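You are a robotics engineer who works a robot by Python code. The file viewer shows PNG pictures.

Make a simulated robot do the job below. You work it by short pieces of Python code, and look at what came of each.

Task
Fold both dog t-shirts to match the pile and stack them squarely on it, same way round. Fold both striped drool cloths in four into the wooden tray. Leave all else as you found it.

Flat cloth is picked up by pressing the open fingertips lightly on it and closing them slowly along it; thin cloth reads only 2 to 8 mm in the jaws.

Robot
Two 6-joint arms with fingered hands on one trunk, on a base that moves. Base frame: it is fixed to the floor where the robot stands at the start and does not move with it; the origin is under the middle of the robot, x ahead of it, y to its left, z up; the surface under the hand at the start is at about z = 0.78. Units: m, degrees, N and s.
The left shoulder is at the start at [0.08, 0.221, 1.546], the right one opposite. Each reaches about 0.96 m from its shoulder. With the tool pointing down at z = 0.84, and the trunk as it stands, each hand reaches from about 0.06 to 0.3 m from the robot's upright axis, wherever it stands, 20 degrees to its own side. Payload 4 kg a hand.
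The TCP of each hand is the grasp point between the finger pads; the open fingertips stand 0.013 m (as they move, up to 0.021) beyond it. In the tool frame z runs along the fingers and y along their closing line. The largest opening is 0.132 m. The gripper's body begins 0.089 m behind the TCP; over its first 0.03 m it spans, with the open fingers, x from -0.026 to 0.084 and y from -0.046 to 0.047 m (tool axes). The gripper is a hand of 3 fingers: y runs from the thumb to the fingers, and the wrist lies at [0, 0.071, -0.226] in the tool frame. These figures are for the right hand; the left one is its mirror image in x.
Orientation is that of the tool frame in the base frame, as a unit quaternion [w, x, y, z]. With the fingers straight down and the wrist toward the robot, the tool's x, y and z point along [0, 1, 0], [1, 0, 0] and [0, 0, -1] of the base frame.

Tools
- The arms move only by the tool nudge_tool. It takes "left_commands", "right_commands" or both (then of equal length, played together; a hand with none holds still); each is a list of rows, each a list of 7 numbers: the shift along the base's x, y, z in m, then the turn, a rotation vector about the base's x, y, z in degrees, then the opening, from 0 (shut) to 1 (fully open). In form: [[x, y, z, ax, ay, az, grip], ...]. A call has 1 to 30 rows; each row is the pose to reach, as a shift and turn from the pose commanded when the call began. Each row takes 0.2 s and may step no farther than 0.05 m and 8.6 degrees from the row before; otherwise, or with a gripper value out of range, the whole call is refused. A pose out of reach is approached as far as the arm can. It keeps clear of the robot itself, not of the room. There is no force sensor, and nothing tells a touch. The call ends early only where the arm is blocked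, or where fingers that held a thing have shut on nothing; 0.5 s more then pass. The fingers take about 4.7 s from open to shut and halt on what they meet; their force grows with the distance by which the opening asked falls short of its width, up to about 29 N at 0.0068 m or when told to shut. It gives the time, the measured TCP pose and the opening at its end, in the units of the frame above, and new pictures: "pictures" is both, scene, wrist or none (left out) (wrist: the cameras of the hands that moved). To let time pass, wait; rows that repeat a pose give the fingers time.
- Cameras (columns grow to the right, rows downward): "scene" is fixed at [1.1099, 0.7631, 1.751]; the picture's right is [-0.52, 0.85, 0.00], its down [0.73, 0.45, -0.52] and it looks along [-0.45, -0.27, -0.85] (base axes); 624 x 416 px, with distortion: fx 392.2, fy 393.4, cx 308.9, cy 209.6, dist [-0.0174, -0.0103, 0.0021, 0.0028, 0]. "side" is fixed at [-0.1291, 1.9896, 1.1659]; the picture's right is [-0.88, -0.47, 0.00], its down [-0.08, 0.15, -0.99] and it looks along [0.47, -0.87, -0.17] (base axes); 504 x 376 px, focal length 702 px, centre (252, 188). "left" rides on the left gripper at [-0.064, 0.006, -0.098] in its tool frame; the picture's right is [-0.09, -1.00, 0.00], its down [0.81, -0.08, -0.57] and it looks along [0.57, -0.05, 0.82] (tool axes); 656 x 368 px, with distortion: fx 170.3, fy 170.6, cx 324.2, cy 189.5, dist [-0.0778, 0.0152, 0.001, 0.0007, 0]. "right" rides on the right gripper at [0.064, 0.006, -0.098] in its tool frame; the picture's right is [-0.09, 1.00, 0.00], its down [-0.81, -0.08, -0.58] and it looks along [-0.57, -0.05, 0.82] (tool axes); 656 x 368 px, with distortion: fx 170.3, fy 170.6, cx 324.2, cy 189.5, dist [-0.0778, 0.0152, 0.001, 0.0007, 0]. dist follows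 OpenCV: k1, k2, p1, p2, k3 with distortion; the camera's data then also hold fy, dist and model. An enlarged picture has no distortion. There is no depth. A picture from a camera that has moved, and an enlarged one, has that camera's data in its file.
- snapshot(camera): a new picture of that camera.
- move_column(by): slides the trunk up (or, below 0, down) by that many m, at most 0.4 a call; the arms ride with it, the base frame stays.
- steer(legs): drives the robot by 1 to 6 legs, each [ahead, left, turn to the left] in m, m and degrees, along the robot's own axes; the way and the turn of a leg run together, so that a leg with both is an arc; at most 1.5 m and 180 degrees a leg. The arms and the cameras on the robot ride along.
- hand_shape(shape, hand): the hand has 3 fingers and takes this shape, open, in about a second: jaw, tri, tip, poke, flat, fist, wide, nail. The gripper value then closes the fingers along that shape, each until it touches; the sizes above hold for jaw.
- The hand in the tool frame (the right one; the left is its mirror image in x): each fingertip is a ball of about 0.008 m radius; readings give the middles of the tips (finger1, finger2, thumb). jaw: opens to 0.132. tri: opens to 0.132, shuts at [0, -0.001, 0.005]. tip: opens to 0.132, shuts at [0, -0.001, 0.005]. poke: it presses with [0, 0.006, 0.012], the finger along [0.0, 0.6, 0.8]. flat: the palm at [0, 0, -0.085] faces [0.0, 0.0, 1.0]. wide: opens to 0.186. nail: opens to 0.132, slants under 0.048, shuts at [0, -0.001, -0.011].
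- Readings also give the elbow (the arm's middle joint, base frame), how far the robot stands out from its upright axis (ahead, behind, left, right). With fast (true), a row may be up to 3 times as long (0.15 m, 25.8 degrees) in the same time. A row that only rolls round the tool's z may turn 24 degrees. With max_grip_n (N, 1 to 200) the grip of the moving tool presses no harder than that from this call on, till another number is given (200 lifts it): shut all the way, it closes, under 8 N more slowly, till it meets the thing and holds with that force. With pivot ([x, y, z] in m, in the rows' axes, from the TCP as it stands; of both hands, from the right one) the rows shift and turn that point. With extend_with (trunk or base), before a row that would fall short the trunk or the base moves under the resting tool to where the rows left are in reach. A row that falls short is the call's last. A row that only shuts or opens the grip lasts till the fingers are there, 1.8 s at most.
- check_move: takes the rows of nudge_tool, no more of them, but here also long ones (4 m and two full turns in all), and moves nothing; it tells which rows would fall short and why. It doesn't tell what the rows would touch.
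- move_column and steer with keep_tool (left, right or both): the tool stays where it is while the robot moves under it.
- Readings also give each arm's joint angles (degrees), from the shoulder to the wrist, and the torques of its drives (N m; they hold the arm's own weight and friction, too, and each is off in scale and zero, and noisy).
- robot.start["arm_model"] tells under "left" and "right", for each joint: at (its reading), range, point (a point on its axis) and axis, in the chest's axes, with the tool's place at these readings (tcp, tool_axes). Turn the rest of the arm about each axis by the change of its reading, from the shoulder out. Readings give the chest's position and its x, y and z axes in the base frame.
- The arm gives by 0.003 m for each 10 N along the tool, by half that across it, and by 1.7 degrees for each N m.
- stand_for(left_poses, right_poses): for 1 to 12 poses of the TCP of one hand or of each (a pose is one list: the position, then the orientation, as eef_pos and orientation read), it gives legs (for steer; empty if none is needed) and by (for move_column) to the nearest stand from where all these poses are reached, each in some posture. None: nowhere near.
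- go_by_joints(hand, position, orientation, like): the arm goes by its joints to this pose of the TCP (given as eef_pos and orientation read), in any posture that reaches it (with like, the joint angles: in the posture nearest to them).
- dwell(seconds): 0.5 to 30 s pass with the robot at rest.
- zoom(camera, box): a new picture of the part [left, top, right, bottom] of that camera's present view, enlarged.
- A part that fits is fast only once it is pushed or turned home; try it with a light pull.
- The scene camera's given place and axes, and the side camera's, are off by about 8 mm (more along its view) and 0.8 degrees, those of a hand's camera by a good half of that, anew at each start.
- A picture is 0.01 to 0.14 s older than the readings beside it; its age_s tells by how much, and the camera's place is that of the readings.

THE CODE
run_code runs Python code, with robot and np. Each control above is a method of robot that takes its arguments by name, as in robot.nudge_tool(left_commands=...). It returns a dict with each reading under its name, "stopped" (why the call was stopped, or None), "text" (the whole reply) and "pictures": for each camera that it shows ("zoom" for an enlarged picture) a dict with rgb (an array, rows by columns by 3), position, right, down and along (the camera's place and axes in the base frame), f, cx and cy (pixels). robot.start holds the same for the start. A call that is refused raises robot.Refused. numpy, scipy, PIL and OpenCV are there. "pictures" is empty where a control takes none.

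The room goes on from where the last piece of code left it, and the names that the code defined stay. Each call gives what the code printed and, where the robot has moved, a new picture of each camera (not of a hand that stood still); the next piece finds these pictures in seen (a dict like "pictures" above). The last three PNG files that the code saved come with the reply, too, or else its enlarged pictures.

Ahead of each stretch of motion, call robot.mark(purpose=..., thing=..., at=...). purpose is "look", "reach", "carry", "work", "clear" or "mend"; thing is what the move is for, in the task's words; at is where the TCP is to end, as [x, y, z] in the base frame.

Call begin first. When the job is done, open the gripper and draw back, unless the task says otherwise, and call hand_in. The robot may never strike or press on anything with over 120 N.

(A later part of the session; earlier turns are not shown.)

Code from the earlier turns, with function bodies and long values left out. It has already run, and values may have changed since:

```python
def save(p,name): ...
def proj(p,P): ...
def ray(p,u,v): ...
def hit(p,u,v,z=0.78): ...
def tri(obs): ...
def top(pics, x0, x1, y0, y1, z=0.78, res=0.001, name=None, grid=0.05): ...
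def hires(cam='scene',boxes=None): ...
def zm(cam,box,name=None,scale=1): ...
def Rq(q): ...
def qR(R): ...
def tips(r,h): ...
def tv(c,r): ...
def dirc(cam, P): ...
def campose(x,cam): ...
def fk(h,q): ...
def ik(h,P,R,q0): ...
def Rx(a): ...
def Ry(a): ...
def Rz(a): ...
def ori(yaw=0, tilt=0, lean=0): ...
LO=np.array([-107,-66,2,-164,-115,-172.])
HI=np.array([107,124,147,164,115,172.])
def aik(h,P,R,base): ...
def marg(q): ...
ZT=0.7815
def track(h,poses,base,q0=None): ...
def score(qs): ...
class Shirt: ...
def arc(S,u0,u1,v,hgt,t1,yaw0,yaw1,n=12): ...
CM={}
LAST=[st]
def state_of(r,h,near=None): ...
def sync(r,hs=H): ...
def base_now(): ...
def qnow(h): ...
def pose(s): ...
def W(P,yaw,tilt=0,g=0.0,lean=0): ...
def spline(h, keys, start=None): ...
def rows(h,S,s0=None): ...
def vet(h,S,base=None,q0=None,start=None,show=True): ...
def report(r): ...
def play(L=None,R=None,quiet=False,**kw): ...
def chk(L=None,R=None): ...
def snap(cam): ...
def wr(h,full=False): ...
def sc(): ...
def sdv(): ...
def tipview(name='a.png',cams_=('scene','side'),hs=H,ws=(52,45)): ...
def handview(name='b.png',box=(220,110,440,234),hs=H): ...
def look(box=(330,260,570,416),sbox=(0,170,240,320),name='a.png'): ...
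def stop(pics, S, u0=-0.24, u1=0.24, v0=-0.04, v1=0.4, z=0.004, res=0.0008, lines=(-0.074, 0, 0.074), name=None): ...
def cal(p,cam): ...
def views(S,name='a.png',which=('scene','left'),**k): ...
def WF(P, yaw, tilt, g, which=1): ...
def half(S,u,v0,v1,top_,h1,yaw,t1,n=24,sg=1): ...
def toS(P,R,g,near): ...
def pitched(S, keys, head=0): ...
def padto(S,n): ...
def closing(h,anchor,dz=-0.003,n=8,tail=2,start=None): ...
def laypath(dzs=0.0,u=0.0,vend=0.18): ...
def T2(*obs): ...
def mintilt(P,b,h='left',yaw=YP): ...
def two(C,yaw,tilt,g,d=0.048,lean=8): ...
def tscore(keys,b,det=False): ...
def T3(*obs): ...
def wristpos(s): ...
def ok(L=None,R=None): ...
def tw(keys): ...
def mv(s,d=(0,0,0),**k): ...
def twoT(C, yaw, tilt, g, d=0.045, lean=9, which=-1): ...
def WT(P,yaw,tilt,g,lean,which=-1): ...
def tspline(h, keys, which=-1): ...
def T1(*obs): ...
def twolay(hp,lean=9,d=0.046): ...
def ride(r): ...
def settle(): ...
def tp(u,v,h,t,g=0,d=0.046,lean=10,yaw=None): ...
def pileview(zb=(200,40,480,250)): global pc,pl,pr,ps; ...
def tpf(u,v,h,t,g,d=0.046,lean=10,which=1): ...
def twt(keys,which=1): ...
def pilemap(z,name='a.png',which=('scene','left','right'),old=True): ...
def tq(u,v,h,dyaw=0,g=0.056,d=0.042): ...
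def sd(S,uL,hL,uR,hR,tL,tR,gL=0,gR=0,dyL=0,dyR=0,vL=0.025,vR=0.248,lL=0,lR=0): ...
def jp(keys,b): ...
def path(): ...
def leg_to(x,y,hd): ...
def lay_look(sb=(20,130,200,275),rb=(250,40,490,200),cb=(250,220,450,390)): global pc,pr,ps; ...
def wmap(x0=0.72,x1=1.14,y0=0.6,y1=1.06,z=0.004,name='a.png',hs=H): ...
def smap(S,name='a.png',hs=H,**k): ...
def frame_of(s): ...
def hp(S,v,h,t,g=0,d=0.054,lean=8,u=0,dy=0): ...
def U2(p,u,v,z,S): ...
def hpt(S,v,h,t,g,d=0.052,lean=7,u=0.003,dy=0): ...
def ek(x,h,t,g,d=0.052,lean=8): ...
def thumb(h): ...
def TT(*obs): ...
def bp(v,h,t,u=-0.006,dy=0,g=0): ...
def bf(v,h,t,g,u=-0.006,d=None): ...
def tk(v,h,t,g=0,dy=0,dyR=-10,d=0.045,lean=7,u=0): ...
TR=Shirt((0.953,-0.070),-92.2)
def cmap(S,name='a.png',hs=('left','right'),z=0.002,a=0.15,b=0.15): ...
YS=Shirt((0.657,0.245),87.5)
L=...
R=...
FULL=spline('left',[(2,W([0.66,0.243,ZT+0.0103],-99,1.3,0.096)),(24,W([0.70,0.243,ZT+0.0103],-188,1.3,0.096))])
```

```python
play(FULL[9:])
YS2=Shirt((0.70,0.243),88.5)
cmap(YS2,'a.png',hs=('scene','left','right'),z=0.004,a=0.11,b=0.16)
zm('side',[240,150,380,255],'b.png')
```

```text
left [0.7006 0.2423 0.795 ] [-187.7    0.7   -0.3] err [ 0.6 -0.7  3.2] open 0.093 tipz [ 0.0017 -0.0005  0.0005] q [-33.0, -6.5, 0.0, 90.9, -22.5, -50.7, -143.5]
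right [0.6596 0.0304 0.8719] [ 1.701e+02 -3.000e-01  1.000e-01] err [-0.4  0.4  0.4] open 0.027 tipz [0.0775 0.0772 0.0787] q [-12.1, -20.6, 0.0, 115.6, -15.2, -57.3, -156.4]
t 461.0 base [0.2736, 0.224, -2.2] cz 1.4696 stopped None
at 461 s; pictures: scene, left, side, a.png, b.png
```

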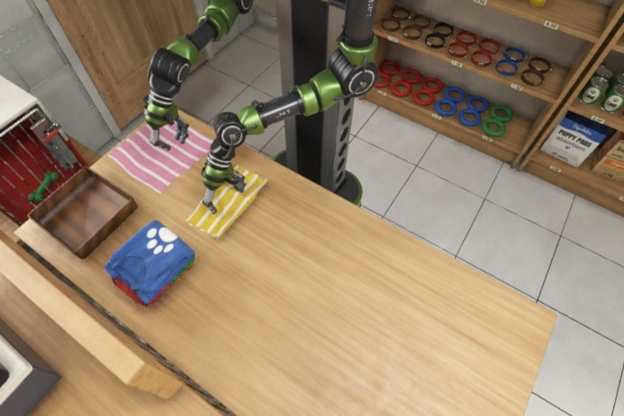

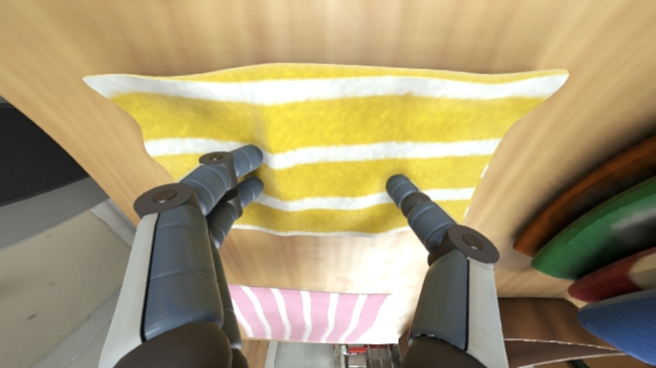

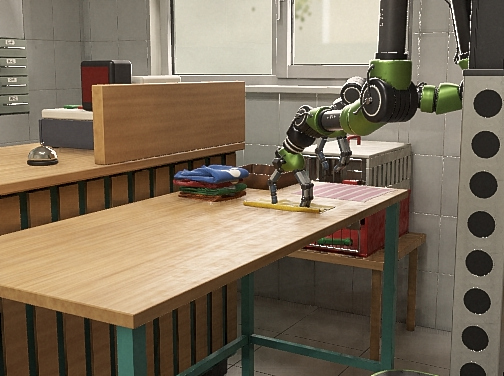

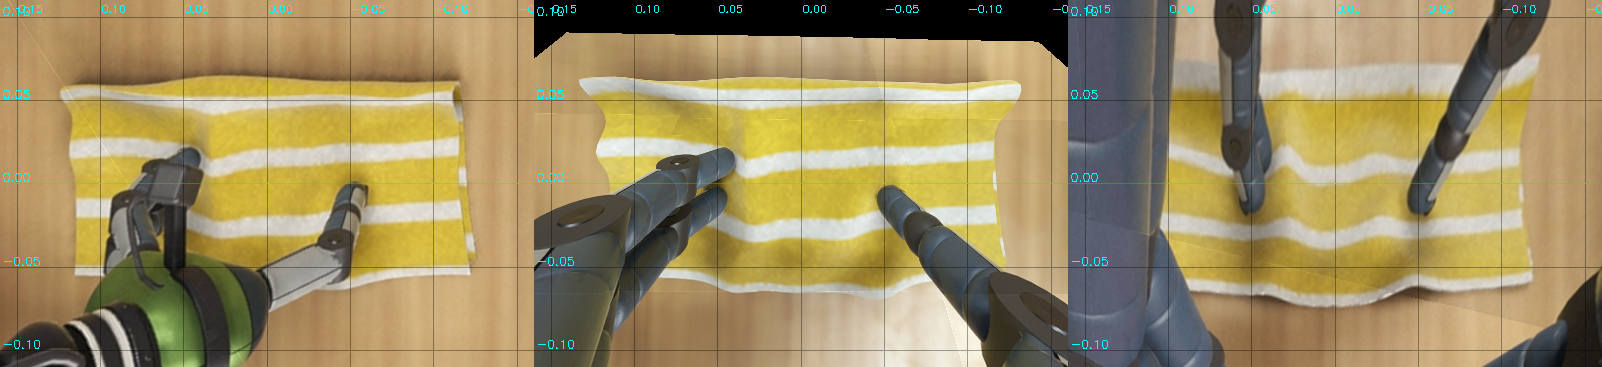

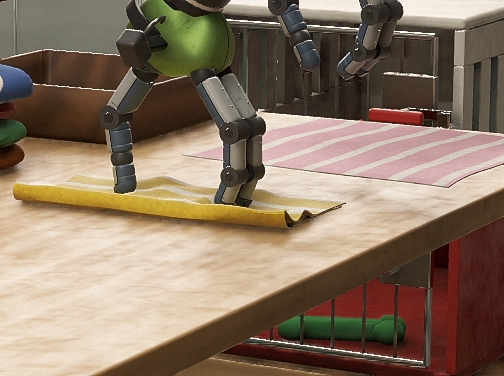

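```python
YS2=Shirt((0.70,0.243),88.0)
robot.mark(purpose='reach',thing='yellow drool cloth',at=list(YS2.P(0.045,0,0.0115)))
a,b=hp(YS2,-0.001,0.036,2,0.028,d=0.045,lean=7,u=0.0)
L=spline('left',[(3,mv(CM['left'],(0,0.002,0.022),g=0.098)),(14,a)])
R=spline('right',[(14,b)])
vet('left',L);vet('right',R);ok(L,R);play(L,R)
cmap(YS2,'a.png',hs=('scene','left','right'),z=0.004,a=0.11,b=0.16)
zm('side',[240,150,380,255],'b.png')
```

```text
left step 0.01 1.3 margin [ 75.  55.  48. 142.  62.  20.] min|q5| 50.0 dq 2.0 end [ -22.  -11.   99.  -11.  -50. -152.]
right step 0.019 1.2 margin [ 74.  45.  32. 146.  58.  16.] min|q5| 53.0 dq 2.0 end [ -33.   -6.   94.  -18.  -53. -138.]
left [0.7018 0.2873 0.8177] [-181.9    2.     6.8] err [-0.8 -0.6  0.2] open 0.0269 tipz [0.0225 0.0256 0.0242] q [-22.1, -11.3, 0.0, 99.3, -11.0, -50.7, -151.1]
right [0.6989 0.1985 0.8181] [178.    2.1  -7.1] err [-0.5  0.5  0.6] open 0.027 tipz [0.023  0.0257 0.024 ] q [-32.9, -6.4, 0.0, 94.7, -18.1, -53.6, -138.6]
t 465.7 base [0.2736, 0.224, -2.2] cz 1.4695 stopped None
at 466 s; pictures: scene, right, left, side, a.png, b.png
```

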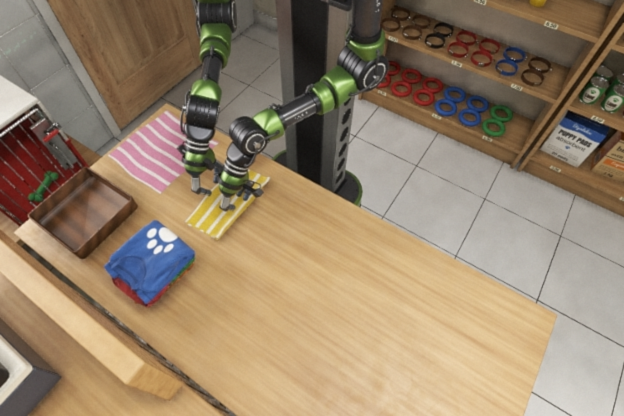

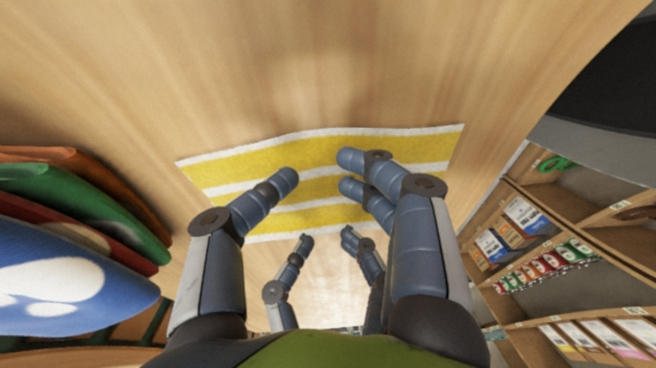

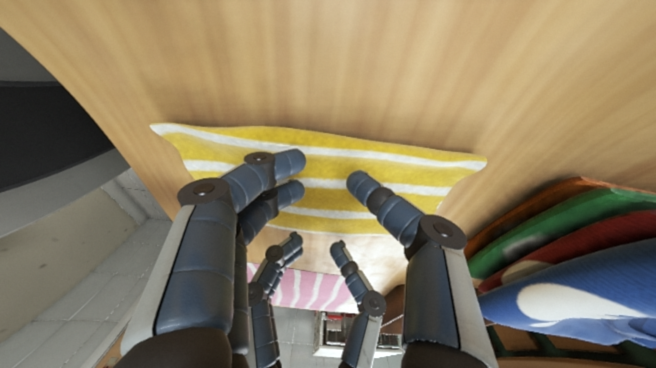

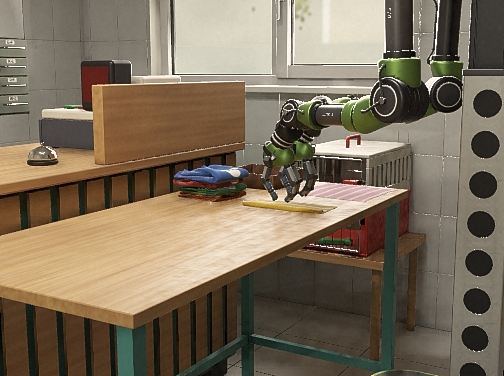

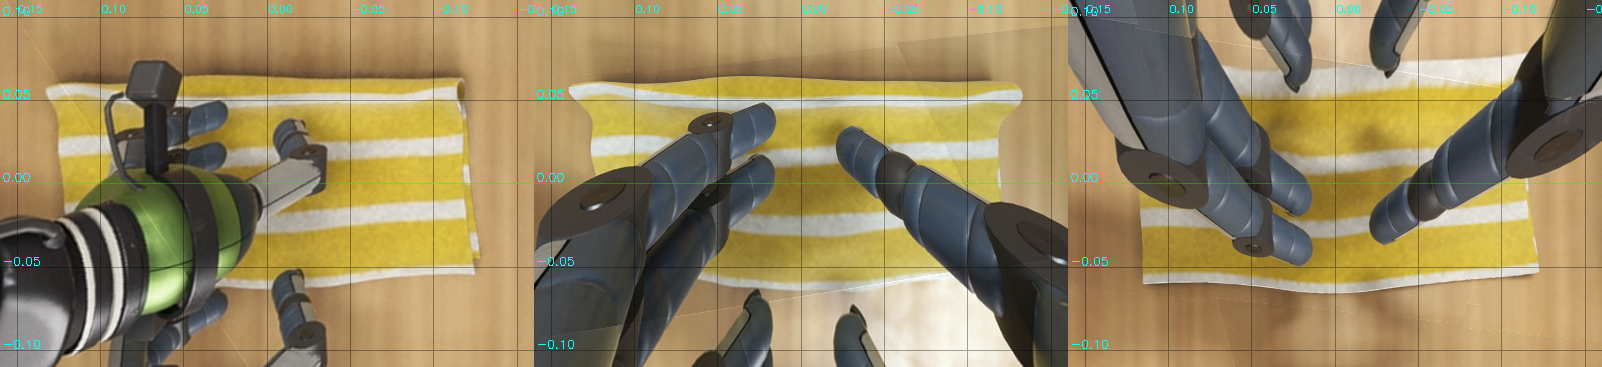

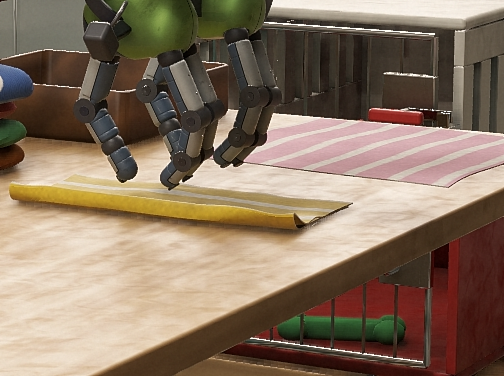

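```python
print(LO,HI)
print(TR.P(0,0,0),TR.P(0.05,0,0),TR.P(0,0.05,0))
b0=base_now();print(b0)
def traykeys(dy,dyR,d=0.045,lean=7,u=0):
    return [tk(v,h,t,0,dy,dyR,d,lean,u) for v,h,t in [(-0.07,0.20,-15),(0.0,0.19,-35),(0.037,0.135,-45),(0.02,0.105,-45),(-0.008,0.075,-35),(-0.04,0.036,-12)]]
for bs in [(0.455,0.165,-2),(0.42,0.165,-2),(0.455,0.16,0),(0.455,0.16,3),(0.42,0.16,5),(0.455,0.175,-5)]:
    for dy,dyR in [(0,-10),(0,-15),(-4,-10),(-6,-10)]:
        b=tuple(bs)+tuple(b0[3:])
        print(bs,dy,dyR,tscore(traykeys(dy,dyR),b),tscore(traykeys(dy,dyR),b,True))
```

```text
[-107.  -66.    2. -164. -115. -172.] [107. 124. 147. 164. 115. 172.]
[ 0.953  -0.07    0.7815] [ 0.95108061 -0.11996315  0.7815    ] [ 1.00296315 -0.07191939  0.7815    ]
(0.2736, 0.224, -2.2, 1.4695)
(0.455, 0.165, -2) 0 -10 -8.7919684198678 [(array([48., 75., 48., 71., 42., 53.]), np.float64(52.0), array([-119., -101.])), (array([96., 43., 17., 17., 62., -9.]), np.float64(3.0), array([-178., -181.]))]
(0.455, 0.165, -2) 0 -15 3.3270317531154205 [(array([48., 75., 48., 71., 42., 53.]), np.float64(52.0), array([-119., -101.])), (array([99., 43., 16., 48., 62.,  3.]), np.float64(11.0), array([-169., -167.]))]
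(0.455, 0.165, -2) -4 -10 1.3588172587015492 [(array([50., 74., 47., 70., 45., 49.]), np.float64(48.0), array([-123., -106.])), (array([99., 43., 16., 44., 63.,  1.]), np.float64(10.0), array([-171., -170.]))]
(0.455, 0.165, -2) -6 -10 5.108681439590839 [(array([51., 73., 46., 69., 46., 47.]), np.float64(45.0), array([-125., -108.])), (array([100.,  42.,  16.,  50.,  63.,   5.]), np.float64(13.0), array([-167., -164.]))]
(0.42, 0.165, -2) 0 -10 -6.1390274835899845 [(array([52., 78., 51., 69., 45., 51.]), np.float64(48.0), array([-121., -103.])), (array([98., 49., 21., 26., 61., -6.]), np.float64(4.0), array([-176., -178.]))]
(0.42, 0.165, -2) 0 -15 4.743622692507586 [(array([52., 78., 51., 69., 45., 51.]), np.float64(48.0), array([-121., -103.])), (array([101.,  49.,  21.,  52.,  61.,   5.]), np.float64(12.0), array([-167., -165.]))]
(0.42, 0.165, -2) -4 -10 2.9527967024088184 [(array([54., 77., 50., 67., 48., 47.]), np.float64(44.0), array([-125., -108.])), (array([100.,  48.,  20.,  49.,  61.,   3.]), np.float64(10.0), array([-169., -168.]))]
(0.42, 0.165, -2) -6 -10 6.4216413704546085 [(array([54., 76., 50., 67., 49., 44.]), np.float64(42.0), array([-128., -110.])), (array([101.,  48.,  20.,  54.,  61.,   6.]), np.float64(14.0), array([-166., -162.]))]
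(0.455, 0.16, 0) 0 -10 -8.54600463313787 [(array([47., 75., 48., 70., 42., 52.]), np.float64(51.0), array([-120., -102.])), (array([95., 42., 16., 18., 63., -9.]), np.float64(3.0), array([-178., -181.]))]
(0.455, 0.16, 0) 0 -15 3.660986104800827 [(array([47., 75., 48., 70., 42., 52.]), np.float64(51.0), array([-120., -102.])), (array([97., 42., 16., 48., 63.,  4.]), np.float64(11.0), array([-168., -166.]))]
(0.455, 0.16, 0) -4 -10 1.6526077841108417 [(array([49., 74., 47., 69., 46., 48.]), np.float64(47.0), array([-124., -107.])), (array([97., 41., 15., 44., 63.,  2.]), np.float64(10.0), array([-170., -169.]))]
(0.455, 0.16, 0) -6 -10 5.489244661045973 [(array([50., 74., 47., 69., 47., 46.]), np.float64(45.0), array([-126., -109.])), (array([98., 41., 15., 50., 63.,  5.]), np.float64(13.0), array([-167., -164.]))]
(0.455, 0.16, 3) 0 -10 -99 None
(0.455, 0.16, 3) 0 -15 1.6030366408851933 [(array([45., 77., 50., 70., 43., 52.]), np.float64(50.0), array([-120., -102.])), (array([93., 40., 14., 44., 64.,  2.]), np.float64(10.0), array([-170., -169.]))]
(0.455, 0.16, 3) -4 -10 -0.5105231382642614 [(array([47., 76., 49., 68., 47., 48.]), np.float64(46.0), array([-124., -107.])), (array([92., 39., 14., 39., 64., -1.]), np.float64(8.0), array([-173., -172.]))]
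(0.455, 0.16, 3) -6 -10 3.430905422712499 [(array([48., 75., 49., 68., 48., 46.]), np.float64(44.0), array([-126., -109.])), (array([93., 39., 14., 47., 64.,  3.]), np.float64(11.0), array([-169., -166.]))]
(0.42, 0.16, 5) 0 -10 -10.15846738459939 [(array([48., 81., 49., 66., 47., 50.]), np.float64(45.0), array([-122., -103.])), (array([ 89.,  45.,  18.,  12.,  62., -10.]), np.float64(2.0), array([-179., -182.]))]
(0.42, 0.16, 5) 0 -15 2.1684414537328394 [(array([48., 81., 49., 66., 47., 50.]), np.float64(45.0), array([-122., -103.])), (array([91., 45., 17., 47., 62.,  2.]), np.float64(10.0), array([-170., -169.]))]
(0.42, 0.16, 5) -4 -10 0.22835080838905242 [(array([49., 80., 52., 65., 50., 45.]), np.float64(41.0), array([-127., -108.])), (array([91., 44., 17., 42., 62.,  0.]), np.float64(9.0), array([-172., -171.]))]
(0.42, 0.16, 5) -6 -10 3.884490830533082 [(array([50., 79., 53., 64., 52., 43.]), np.float64(39.0), array([-129., -110.])), (array([92., 44., 17., 49., 62.,  4.]), np.float64(12.0), array([-168., -166.]))]
(0.455, 0.175, -5) 0 -10 -10.23757186968328 [(array([50., 75., 47., 71., 41., 54.]), np.float64(53.0), array([-118., -100.])), (array([ 99.,  45.,  18.,  12.,  61., -10.]), np.float64(2.0), array([-179., -182.]))]
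(0.455, 0.175, -5) 0 -15 2.0553597029387447 [(array([50., 75., 47., 71., 41., 54.]), np.float64(53.0), array([-118., -100.])), (array([101.,  45.,  18.,  47.,  62.,   2.]), np.float64(10.0), array([-170., -169.]))]
(0.455, 0.175, -5) -4 -10 0.13234288365811153 [(array([51., 74., 46., 70., 44., 50.]), np.float64(49.0), array([-122., -105.])), (array([101.,  45.,  18.,  42.,  62.,   0.]), np.float64(8.0), array([-172., -172.]))]
(0.455, 0.175, -5) -6 -10 3.7540502440302816 [(array([52., 73., 46., 70., 45., 48.]), np.float64(47.0), array([-124., -107.])), (array([102.,  44.,  17.,  49.,  62.,   4.]), np.float64(12.0), array([-168., -166.]))]
at 466 s; pictures: none, as the robot has not moved
```

```python
import itertools,time
t0=time.time();res=[]
for bx,by,hd in [(0.2736,0.224,-2.2),(0.30,0.165,-2),(0.34,0.165,-2),(0.38,0.165,-2),(0.34,0.19,-10),(0.38,0.19,-10),(0.17,0.03,-8),(0.19,0.0,-2),(0.19,-0.05,-2)]:
    for cz in (1.30,1.36,1.41,1.4695):
        for dy,dyR in [(-2,-12)]:
            b=(bx,by,hd,cz);s=tscore(traykeys(dy,dyR),b);print(b,round(s,1),tscore(traykeys(dy,dyR),b,True))
print(time.time()-t0)
print({k:v for k,v in LAST[0].items() if k not in('pictures','text')})
```

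```text
), (array([ 95.,  72.,  29., 148.,  34.,  -2.]), np.float64(22.0), array([-173., -174.]))]
(0.2736, 0.224, -2.2, 1.36) -2.7 [(array([62., 81., 36., 69., 48., 39.]), np.float64(41.0), array([-133., -114.])), (array([ 95.,  71.,  33., 137.,  44.,  -3.]), np.float64(13.0), array([-174., -175.]))]
(0.2736, 0.224, -2.2, 1.41) -99 [None, (array([ 95.,  72.,  38., 102.,  52.,  -3.]), np.float64(6.0), array([-174., -175.]))]
(0.2736, 0.224, -2.2, 1.4695) -99 [None, (array([95., 72., 45., 20., 61., -5.]), np.float64(4.0), array([-175., -177.]))]
(0.3, 0.165, -2, 1.3) 3.8 [(array([64., 90., 52., 92., 36., 29.]), np.float64(42.0), array([-143., -132.])), (array([103.,  67.,  22., 132.,  32.,   4.]), np.float64(26.0), array([-168., -166.]))]
(0.3, 0.165, -2, 1.36) 4.5 [(array([64., 90., 56., 80., 43., 33.]), np.float64(40.0), array([-139., -126.])), (array([103.,  66.,  26., 116.,  42.,   5.]), np.float64(18.0), array([-167., -166.]))]
(0.3, 0.165, -2, 1.41) 5.2 [(array([64., 91., 49., 69., 49., 37.]), np.float64(39.0), array([-135., -118.])), (array([103.,  67.,  31.,  91.,  50.,   5.]), np.float64(14.0), array([-167., -165.]))]
(0.3, 0.165, -2, 1.4695) -1.9 [(array([64., 86., 21., 50., 57., 43.]), np.float64(30.0), array([-129.,  -96.])), (array([103.,  67.,  38.,  50.,  60.,   6.]), np.float64(12.0), array([-166., -163.]))]
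(0.34, 0.165, -2, 1.3) 3.2 [(array([60., 85., 46., 92., 32., 30.]), np.float64(46.0), array([-142., -131.])), (array([102.,  61.,  15., 133.,  29.,   3.]), np.float64(27.0), array([-169., -167.]))]
(0.34, 0.165, -2, 1.36) 3.9 [(array([60., 85., 50., 83., 40., 34.]), np.float64(43.0), array([-138., -125.])), (array([102.,  60.,  20., 118.,  40.,   4.]), np.float64(19.0), array([-168., -166.]))]
(0.34, 0.165, -2, 1.41) 4.5 [(array([60., 86., 54., 73., 46., 39.]), np.float64(42.0), array([-133., -118.])), (array([102.,  60.,  24.,  94.,  49.,   4.]), np.float64(14.0), array([-168., -166.]))]
(0.34, 0.165, -2, 1.4695) 5.3 [(array([60., 85., 39., 59., 53., 44.]), np.float64(37.0), array([-128., -104.])), (array([102.,  61.,  32.,  52.,  60.,   5.]), np.float64(11.0), array([-167., -164.]))]
(0.38, 0.165, -2, 1.3) 2.5 [(array([57., 81., 40., 92., 29., 31.]), np.float64(50.0), array([-141., -130.])), (array([101.,  55.,   8., 133.,  28.,   3.]), np.float64(26.0), array([-169., -168.]))]
(0.38, 0.165, -2, 1.36) 3.1 [(array([57., 81., 44., 84., 36., 36.]), np.float64(47.0), array([-136., -124.])), (array([101.,  54.,  13., 118.,  40.,   3.]), np.float64(18.0), array([-169., -168.]))]
(0.38, 0.165, -2, 1.41) 3.6 [(array([57., 82., 49., 76., 42., 40.]), np.float64(46.0), array([-132., -117.])), (array([101.,  54.,  18.,  93.,  49.,   4.]), np.float64(14.0), array([-168., -167.]))]
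(0.38, 0.165, -2, 1.4695) 4.3 [(array([57., 81., 49., 65., 50., 46.]), np.float64(42.0), array([-126., -106.])), (array([101.,  55.,  26.,  52.,  60.,   4.]), np.float64(11.0), array([-168., -166.]))]
(0.34, 0.19, -10, 1.3) 2.0 [(array([65., 84., 43., 92., 30., 32.]), np.float64(49.0), array([-140., -129.])), (array([101.,  66.,  21., 137.,  31.,   2.]), np.float64(25.0), array([-170., -169.]))]
(0.34, 0.19, -10, 1.36) 2.3 [(array([65., 83., 47., 83., 37., 36.]), np.float64(47.0), array([-136., -123.])), (array([101.,  65.,  25., 123.,  42.,   2.]), np.float64(17.0), array([-170., -169.]))]
(0.34, 0.19, -10, 1.41) 2.6 [(array([65., 84., 52., 75., 43., 41.]), np.float64(45.0), array([-131., -116.])), (array([101.,  66.,  30.,  96.,  50.,   3.]), np.float64(12.0), array([-169., -168.]))]
(0.34, 0.19, -10, 1.4695) 3.0 [(array([65., 83., 44., 63., 51., 47.]), np.float64(41.0), array([-125., -104.])), (array([101.,  66.,  37.,  45.,  60.,   3.]), np.float64(9.0), array([-169., -168.]))]
(0.38, 0.19, -10, 1.3) 1.2 [(array([61., 80., 38., 91., 27., 33.]), np.float64(53.0), array([-139., -127.])), (array([102.,  60.,  14., 139.,  29.,   1.]), np.float64(25.0), array([-171., -170.]))]
(0.38, 0.19, -10, 1.36) 1.4 [(array([61., 79., 42., 84., 34., 38.]), np.float64(51.0), array([-134., -121.])), (array([102.,  59.,  19., 125.,  40.,   1.]), np.float64(17.0), array([-171., -170.]))]
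(0.38, 0.19, -10, 1.41) 1.6 [(array([61., 80., 47., 77., 40., 43.]), np.float64(49.0), array([-129., -114.])), (array([102.,  59.,  24.,  98.,  49.,   2.]), np.float64(11.0), array([-170., -170.]))]
(0.38, 0.19, -10, 1.4695) 1.8 [(array([61., 79., 52., 67., 47., 49.]), np.float64(45.0), array([-123., -104.])), (array([102.,  60.,  31.,  47.,  60.,   2.]), np.float64(9.0), array([-170., -169.]))]
(0.17, 0.03, -8, 1.3) 14.2 [(array([ 89.,  91.,  53., 106.,  42.,  14.]), np.float64(25.0), array([-158., -153.])), (array([86., 90., 56., 95., 42., 19.]), np.float64(31.0), array([-153., -145.]))]
(0.17, 0.03, -8, 1.36) 16.1 [(array([89., 91., 57., 83., 50., 16.]), np.float64(21.0), array([-156., -149.])), (array([86., 90., 52., 77., 50., 22.]), np.float64(28.0), array([-150., -139.]))]
(0.17, 0.03, -8, 1.41) 14.9 [(array([89., 90., 44., 58., 57., 19.]), np.float64(20.0), array([-153., -142.])), (array([86., 87., 39., 57., 57., 25.]), np.float64(26.0), array([-147., -130.]))]
(0.17, 0.03, -8, 1.4695) -99 [None, None]
(0.19, 0.0, -2, 1.3) 12.4 [(array([ 85.,  90.,  52., 110.,  42.,  12.]), np.float64(24.0), array([-160., -155.])), (array([88., 87., 47., 98., 38., 20.]), np.float64(36.0), array([-152., -143.]))]
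(0.19, 0.0, -2, 1.36) 14.3 [(array([85., 90., 56., 86., 50., 14.]), np.float64(19.0), array([-158., -152.])), (array([88., 87., 51., 83., 45., 24.]), np.float64(33.0), array([-148., -138.]))]
(0.19, 0.0, -2, 1.41) 13.0 [(array([85., 90., 46., 58., 57., 16.]), np.float64(18.0), array([-156., -147.])), (array([88., 88., 54., 68., 52., 27.]), np.float64(31.0), array([-145., -131.]))]
(0.19, 0.0, -2, 1.4695) -8.9 [(array([85., 80., 14., 26., 66., 19.]), np.float64(12.0), array([-153., -113.])), (array([88., 86., 32., 47., 61., 31.]), np.float64(26.0), array([-141., -115.]))]
(0.19, -0.05, -2, 1.3) 7.8 [(array([ 90.,  87.,  48., 122.,  41.,   8.]), np.float64(21.0), array([-164., -162.])), (array([83., 90., 50., 93., 37., 25.]), np.float64(40.0), array([-147., -137.]))]
(0.19, -0.05, -2, 1.36) 9.1 [(array([90., 86., 52., 97., 49.,  9.]), np.float64(15.0), array([-163., -160.])), (array([83., 90., 54., 80., 45., 29.]), np.float64(37.0), array([-143., -131.]))]
(0.19, -0.05, -2, 1.41) 8.5 [(array([90., 88., 53., 61., 57., 10.]), np.float64(13.0), array([-162., -157.])), (array([83., 90., 48., 67., 51., 32.]), np.float64(35.0), array([-140., -123.]))]
(0.19, -0.05, -2, 1.4695) -8.7 [(array([90., 86., 32., 23., 66., 12.]), np.float64(11.0), array([-160., -147.])), (array([83., 83., 14., 43., 59., 37.]), np.float64(27.0), array([-135., -102.]))]
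0.455996036529541
{'stopped': None, 'time_s': 465.7, 'left_eef_pos': [0.7018, 0.2873, 0.8177], 'left_orientation': [-0.055, -0.693, 0.718, -0.029], 'left_opening': 0.0269, 'left_shape': 'jaw', 'left_fingertips': [[-0.0116, 0.0217, 0.0051], [0.0128, 0.0208, 0.0049], [-0.0001, -0.0226, 0.0032]], 'left_joint angles': [-22.1, -11.3, 0.0, 99.3, -11.0, -50.7, -151.1], 'left_joint torques': [1.68, 5.9, -0.13, 7.73, -0.32, 0.28, 0.23], 'left_elbow': [0.328, 0.457, 1.094], 'right_eef_pos': [0.6989, 0.1985, 0.8181], 'right_orientation': [0.032, -0.694, 0.717, 0.056], 'right_opening': 0.027, 'right_shape': 'jaw', 'right_fingertips': [[0.0126, 0.0208, 0.0048], [-0.0116, 0.0207, 0.0051], [0.0001, -0.0218, 0.0038]], 'right_joint angles': [-32.9, -6.4, 0.0, 94.7, -18.1, -53.6, -138.6], 'right_joint torques': [0.06, 8.9, -0.11, 8.61, -0.22, 0.42, -0.07], 'right_elbow': [0.341, -0.001, 1.093], "left joints allow a turn about the tool's z of": [10.0, -110.0], "right joints allow a turn about the tool's z of": [110.0, -20.0], 'trunk travel left (down, up)': [-0.722, 0.118], 'robot x, y, heading': [0.2736, 0.224, -2.2], 'stands out': [0.49, 0.29, 0.31, 0.32], 'chest position': [0.2748, 0.2246, 1.4695], 'chest axes': [[0.9992, -0.0388, -0.0013], [0.0388, 0.9992, -0.0001], [0.0013, 0.0001, 1.0]]}
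at 466 s; pictures: none, as the robot has not moved
```

```python
robot.mark(purpose='reach',thing='yellow drool cloth',at=list(YS2.P(0.045,0.002,0.0115)))
a,_=hp(YS2,0.002,0.012,2,0.028,d=0.045,lean=7);_,b=hp(YS2,-0.002,0.012,2,0.028,d=0.045,lean=7)
L=spline('left',[(6,a)]);R=spline('right',[(6,b)])
L=np.vstack([L,closing('left',0,dz=-0.0035,start=a)]);R=np.vstack([R,closing('right',0,dz=-0.0035,start=b)])
vet('left',L);vet('right',R);ok(L,R);play(L,R)
handview('a.png');zm('side',[240,150,380,255],'b.png')
```

```text
left step 0.006 0.0 margin [ 85.  55.  48. 152.  65.  20.] min|q5| 46.0 dq 1.0 end [ -22.  -11.   94.  -12.  -46. -150.]
right step 0.006 0.0 margin [ 74.  60.  53. 144.  62.  34.] min|q5| 49.0 dq 1.0 end [ -33.   -5.   89.  -20.  -49. -136.]
left [0.6988 0.2874 0.7937] [-182.     1.8    6.8] err [-0.8 -0.6  3.7] open 0.0078 tipz [0.0013 0.0031 0.0028] q [-22.3, -10.9, 0.0, 94.8, -12.0, -46.6, -149.7]
right [0.7006 0.1994 0.7935] [178.    2.   -7.2] err [0.2 1.4 3.5] open 0.0112 tipz [-0.0003  0.0028  0.0032] q [-32.8, -5.3, 0.0, 89.4, -19.1, -49.5, -136.9]
t 469.7 base [0.2736, 0.224, -2.2] cz 1.4695 stopped None
at 470 s; pictures: scene, right, left, side, a.png, b.png
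```

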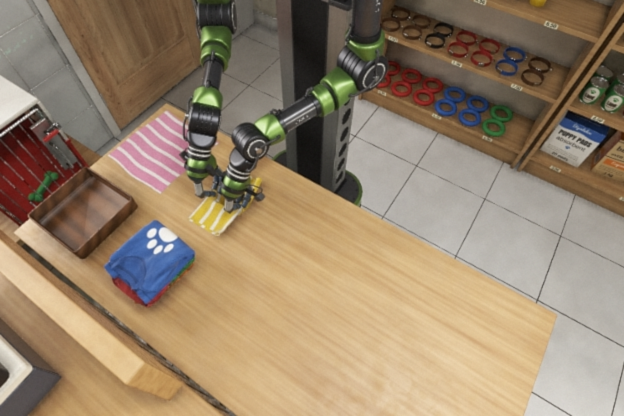

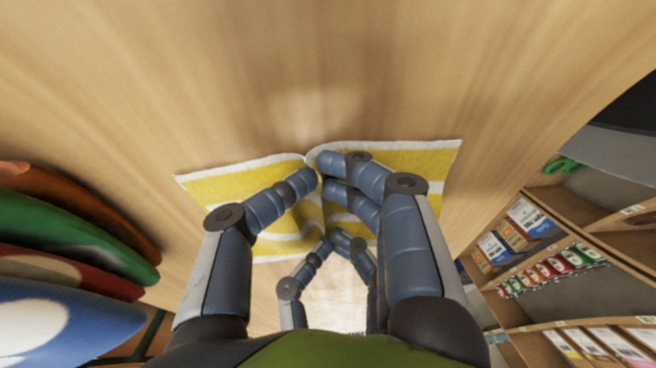

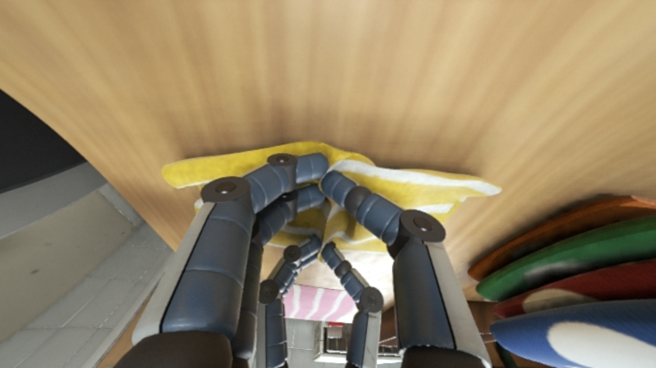

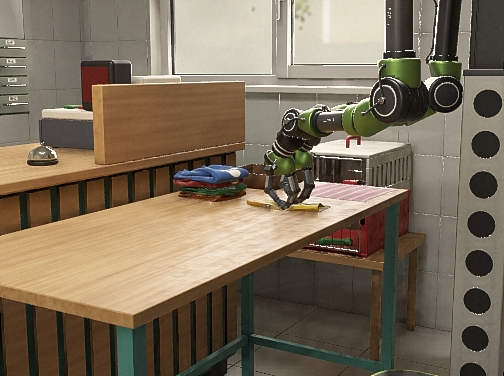

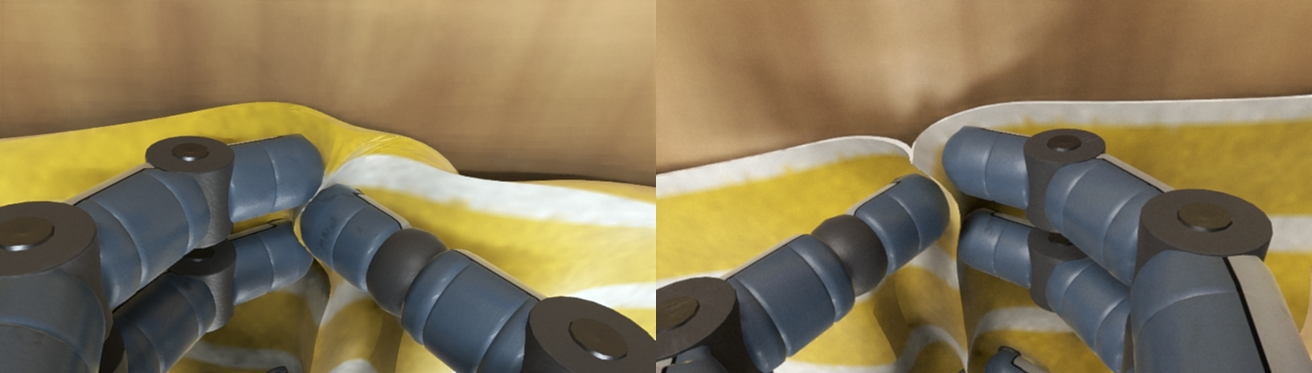

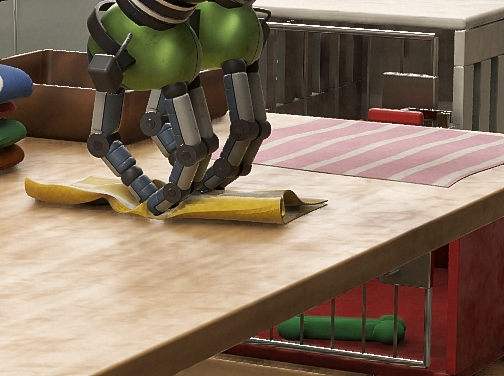

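```python
robot.mark(purpose='work',thing='yellow drool cloth',at=list(YS2.P(0.047,0.002,0.15)))
L=spline('left',[(6,mv(CM['left'],(0,0.001,0.04))),(16,mv(CM['left'],(0,0.002,0.145)))]);R=spline('right',[(6,mv(CM['right'],(0,-0.001,0.04))),(16,mv(CM['right'],(0,-0.002,0.145)))])
vet('left',L);vet('right',R);ok(L,R);play(L,R)
handview('a.png',box=(180,90,480,260));zm('side',[245,125,345,225],'b.png');zm('scene',[170,130,280,220],'c.png')
```

```text
left step 0.014 0.0 margin [ 85.  54.  28. 152.  46.  16.] min|q5| 46.0 dq 2.0 end [ -21.  -12.  119.   -9.  -69. -156.]
right step 0.014 0.0 margin [ 74.  59.  34. 144.  43.  27.] min|q5| 49.0 dq 2.0 end [ -33.   -6.  113.  -15.  -72. -145.]
left [0.6991 0.2883 0.9349] [-182.1    2.     7. ] err [-0.5 -1.7 -0.1] open 0.0067 tipz [0.1411 0.1438 0.144 ] q [-22.1, -11.3, 0.0, 118.9, -8.9, -70.0, -155.1]
right [0.7001 0.1976 0.9354] [178.    2.2  -7.2] err [-0.3  1.6  0.4] open 0.0074 tipz [0.141  0.1437 0.1449] q [-32.6, -5.7, 0.0, 113.7, -15.0, -72.4, -145.1]
t 473.7 base [0.2736, 0.224, -2.2] cz 1.4695 stopped None
at 475 s; pictures: scene, right, left, side, a.png, b.png, c.png
```

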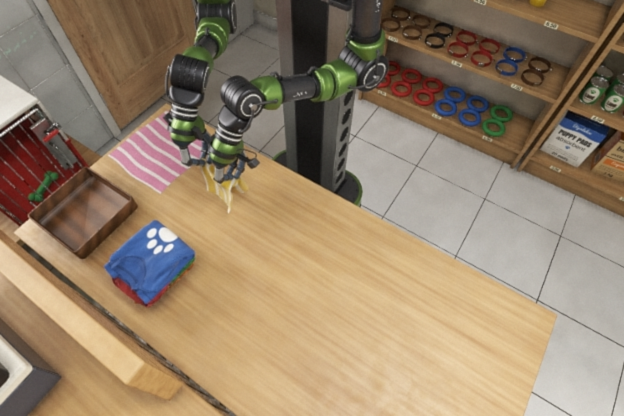

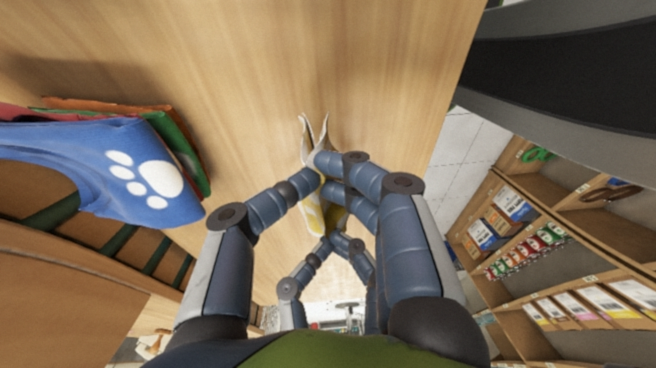

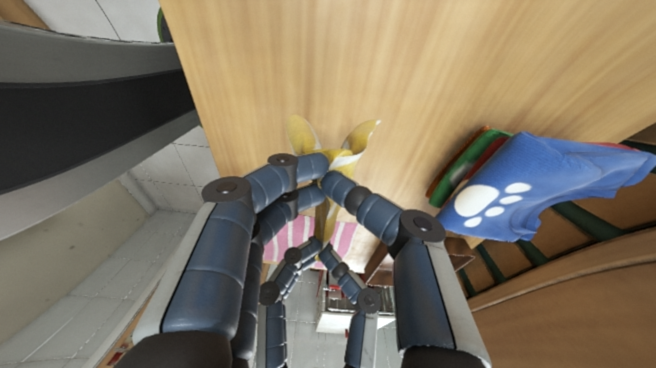

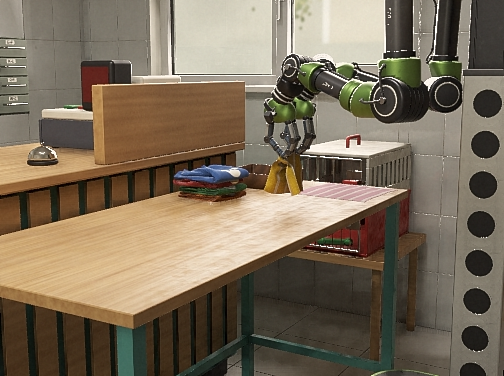

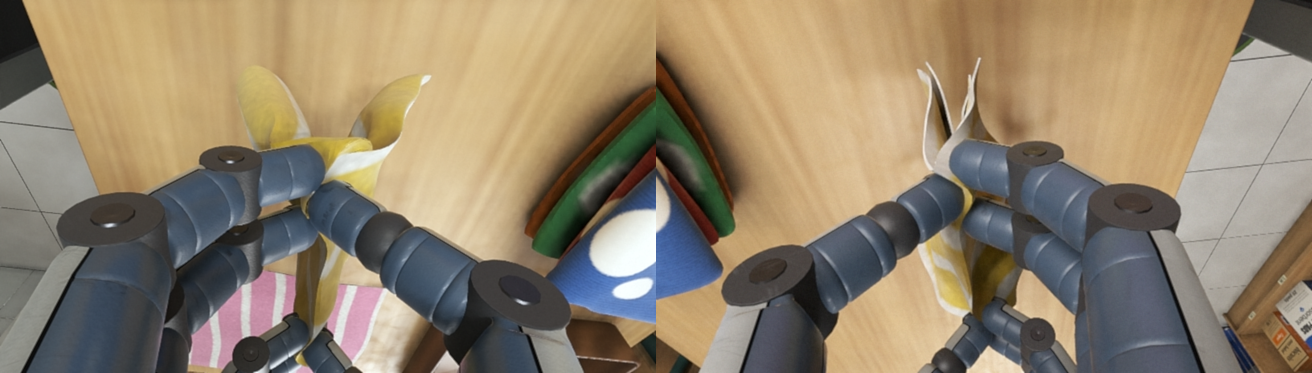

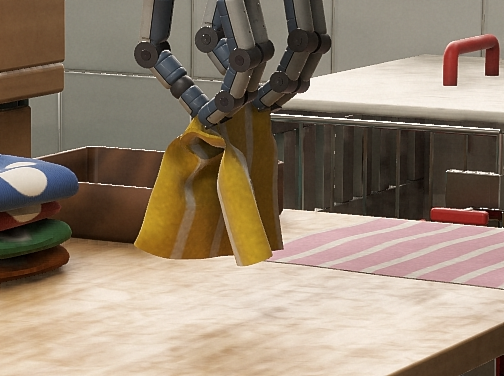

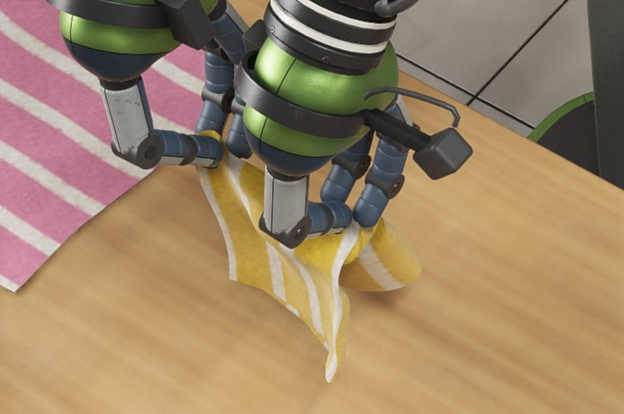

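```python
zm('side',[262,140,312,200],'a.png',scale=2)
zm('left',[270,100,400,200],'b.png');zm('right',[270,100,400,200],'c.png')
```

```text
at 475 s; pictures: a.png, b.png, c.png
```

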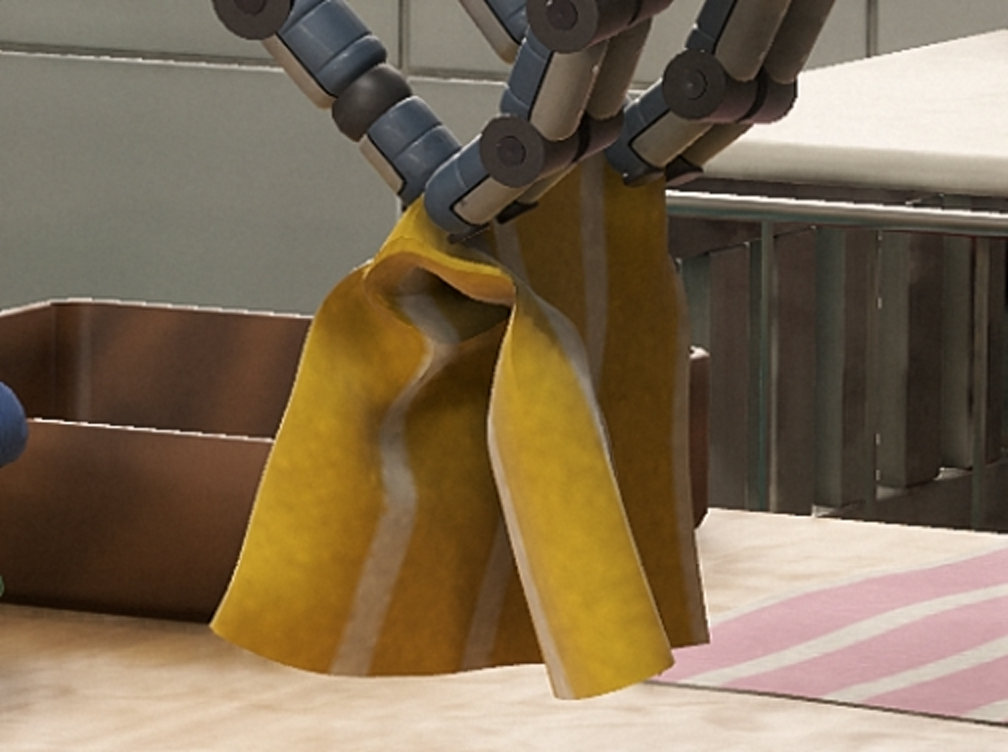

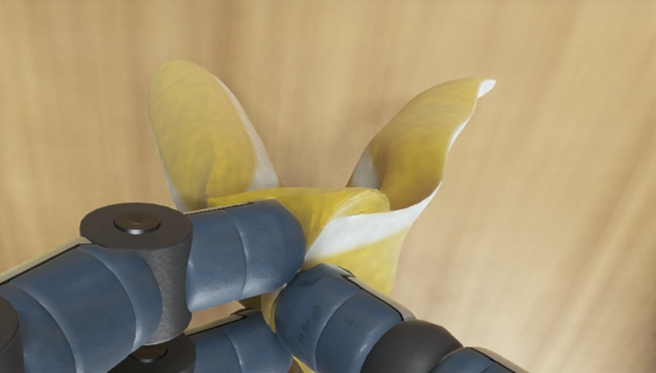

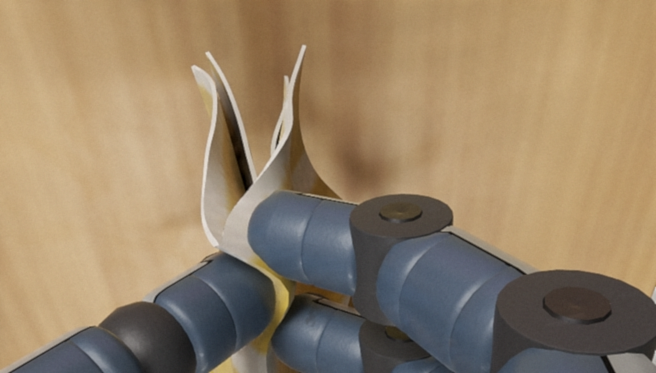

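```python
def traykeys2(dy=0,dyR=-3,d=0.047,lean=7,u=0):
    return [tk(v,h,t,0,dy,dyR,d,lean,u) for v,h,t in [(-0.15,0.20,-15),(0.0,0.20,-35),(0.10,0.185,-46),(0.09,0.125,-46),(0.03,0.085,-44),(-0.01,0.062,-35),(-0.04,0.036,-14)]]
PK=Shirt((0.652,-0.052),85.0)
def pinkkeys():
    return [hp(PK,v,h,t,0,d=0.104,lean=0) for v,h,t in [(0,0.06,2),(0,0.01,2),(0,0.135,0),(-0.04,0.13,-46),(0.02,0.07,-46),(0.052,0.028,-44),(0.06,0.025,-16)]]
PK2=Shirt((0.68,-0.03),85.0)
def pinkkeys2():
    return [hp(PK2,v,h,t,0,d=0.045,lean=7) for v,h,t in [(0,0.06,2),(0,0.01,2),(0,0.15,0),(-0.1,0.2,-15)]]
def twistscore(b,y0=-112,y1=-200):
    S=np.array([W([0.66+0.02*t,-0.05+0.02*t,ZT+0.01],y0+(y1-y0)*t,1,0.096) for t in np.linspace(0,1,12)])
    return score(track('left',[pose(s) for s in S],b))
out=[]
for bx in (0.17,0.20,0.22):
  for by in (0.0,0.03,0.06,0.09):
    for hd in (-4,-8,-12):
      for cz in (1.33,1.36,1.39,1.42):
        b=(bx,by,hd,cz);s=[tscore(traykeys2(),b),tscore(pinkkeys(),b),tscore(pinkkeys2(),b),max(twistscore(b,y,y-88) for y in(-105,-112,-119))]
        out.append((min(s),b,np.round(s)))
out.sort(key=lambda t:-t[0])
for o in out[:25]: print(o)
```

```text
(np.float64(10.915291755129635), (0.22, 0.0, -4, 1.42), array([11., 11., 16., 11.]))
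(np.float64(10.211252514565857), (0.22, 0.0, -8, 1.42), array([11., 11., 16., 10.]))
(np.float64(8.857602767224293), (0.2, 0.0, -4, 1.39), array([11.,  9., 14.,  9.]))
(np.float64(7.781926429482866), (0.2, 0.0, -8, 1.39), array([11.,  9., 14.,  8.]))
(np.float64(7.160571058534728), (0.22, 0.0, -4, 1.39), array([11., 10., 15.,  7.]))
(np.float64(6.194344041958516), (0.22, 0.03, -8, 1.42), array([ 8.,  6., 15., 10.]))
(np.float64(6.1371023337515), (0.22, 0.0, -8, 1.39), array([11., 10., 15.,  6.]))
(np.float64(6.000590819834883), (0.22, 0.03, -4, 1.42), array([ 8.,  6., 15., 11.]))
(np.float64(5.883369004231145), (0.2, 0.0, -4, 1.42), array([ 6., 10., 15., 10.]))
(np.float64(5.43224012166084), (0.17, 0.0, -4, 1.36), array([10.,  7., 12.,  5.]))
(np.float64(5.303022973706447), (0.22, 0.03, -12, 1.39), array([ 8.,  5., 14.,  7.]))
(np.float64(5.293834661831966), (0.22, 0.03, -8, 1.39), array([ 8.,  5., 14.,  6.]))
(np.float64(5.257728058831205), (0.22, 0.0, -12, 1.39), array([11., 10., 15.,  5.]))
(np.float64(5.1015359112317356), (0.22, 0.03, -4, 1.39), array([ 8.,  5., 14.,  7.]))
(np.float64(4.916904202027268), (0.2, 0.0, -4, 1.36), array([11.,  8., 13.,  5.]))
(np.float64(4.772405569338332), (0.2, 0.03, -8, 1.39), array([ 8.,  5., 13.,  7.]))
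(np.float64(4.540916702425079), (0.2, 0.03, -4, 1.39), array([ 8.,  5., 13.,  8.]))
(np.float64(4.406339307574228), (0.22, 0.03, -8, 1.36), array([ 8.,  4., 13.,  5.]))
(np.float64(4.257957859007561), (0.22, 0.03, -12, 1.36), array([ 8.,  4., 13.,  4.]))
(np.float64(4.212182778910403), (0.22, 0.03, -4, 1.36), array([ 9.,  4., 13.,  5.]))
(np.float64(4.107561742776461), (0.2, 0.03, -12, 1.39), array([ 4.,  5., 13.,  6.]))
(np.float64(4.02332143177361), (0.22, 0.03, -12, 1.42), array([ 4.,  6., 15.,  9.]))
(np.float64(3.8652889549521205), (0.2, 0.0, -8, 1.36), array([11.,  8., 13.,  4.]))
(np.float64(3.791775301192523), (0.17, 0.0, -8, 1.36), array([ 4.,  7., 12.,  6.]))
(np.float64(3.7419441294214835), (0.17, 0.0, -4, 1.33), array([10.,  6., 11.,  4.]))
at 475 s; pictures: none, as the robot has not moved
```

```python
b=(0.198,-0.01,-6,1.40)
print([tscore(traykeys2(),b),tscore(pinkkeys(),b),tscore(pinkkeys2(),b),[twistscore(b,y,y-88) for y in(-105,-112,-119)]])
def leg_between(p,q):
    t=q[2]-p[2];d=Rz(-(p[2]+t/2))@np.array([q[0]-p[0],q[1]-p[1],0]);return [float(d[0]),float(d[1]),float(t)]
m=(0.198,0.17,-3.2)
legs=[leg_to(*m),leg_between(m,b[:3])];print(legs)
robot.mark(purpose='carry',thing='yellow drool cloth',at=list(TR.P(-0.047,-0.04,0.036)))
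r=robot.steer(legs=legs);print(r['stopped']);ride(r);report(r)
```

```text
[np.float64(11.000931026066866), np.float64(11.19142831129028), np.float64(13.084690828146563), [np.float64(6.443057461262796), np.float64(7.777035266427646), np.float64(-1.9829061542284023)]]
[[-0.07297232620880423, -0.057501300921595354, -1.0], [0.014435806379194607, -0.1794201981221245, -2.8]]
None
left [0.6259 0.0243 0.935 ] [-185.9    2.     7. ] err [-0.5 -1.7 -0.1] open 0.0067 tipz [0.1412 0.1439 0.1441] q [-22.0, -11.4, 0.0, 119.0, -8.9, -70.0, -155.2]
right [ 0.6208 -0.0665  0.935 ] [174.1   2.2  -7.2] err [-0.3  1.6  0.4] open 0.0074 tipz [0.1406 0.1433 0.1445] q [-32.7, -5.8, 0.0, 113.7, -15.0, -72.4, -145.0]
t 478.0 base [0.1955, -0.0116, -6.0] cz 1.4695 stopped None
at 478 s; pictures: scene, right, left, side
```

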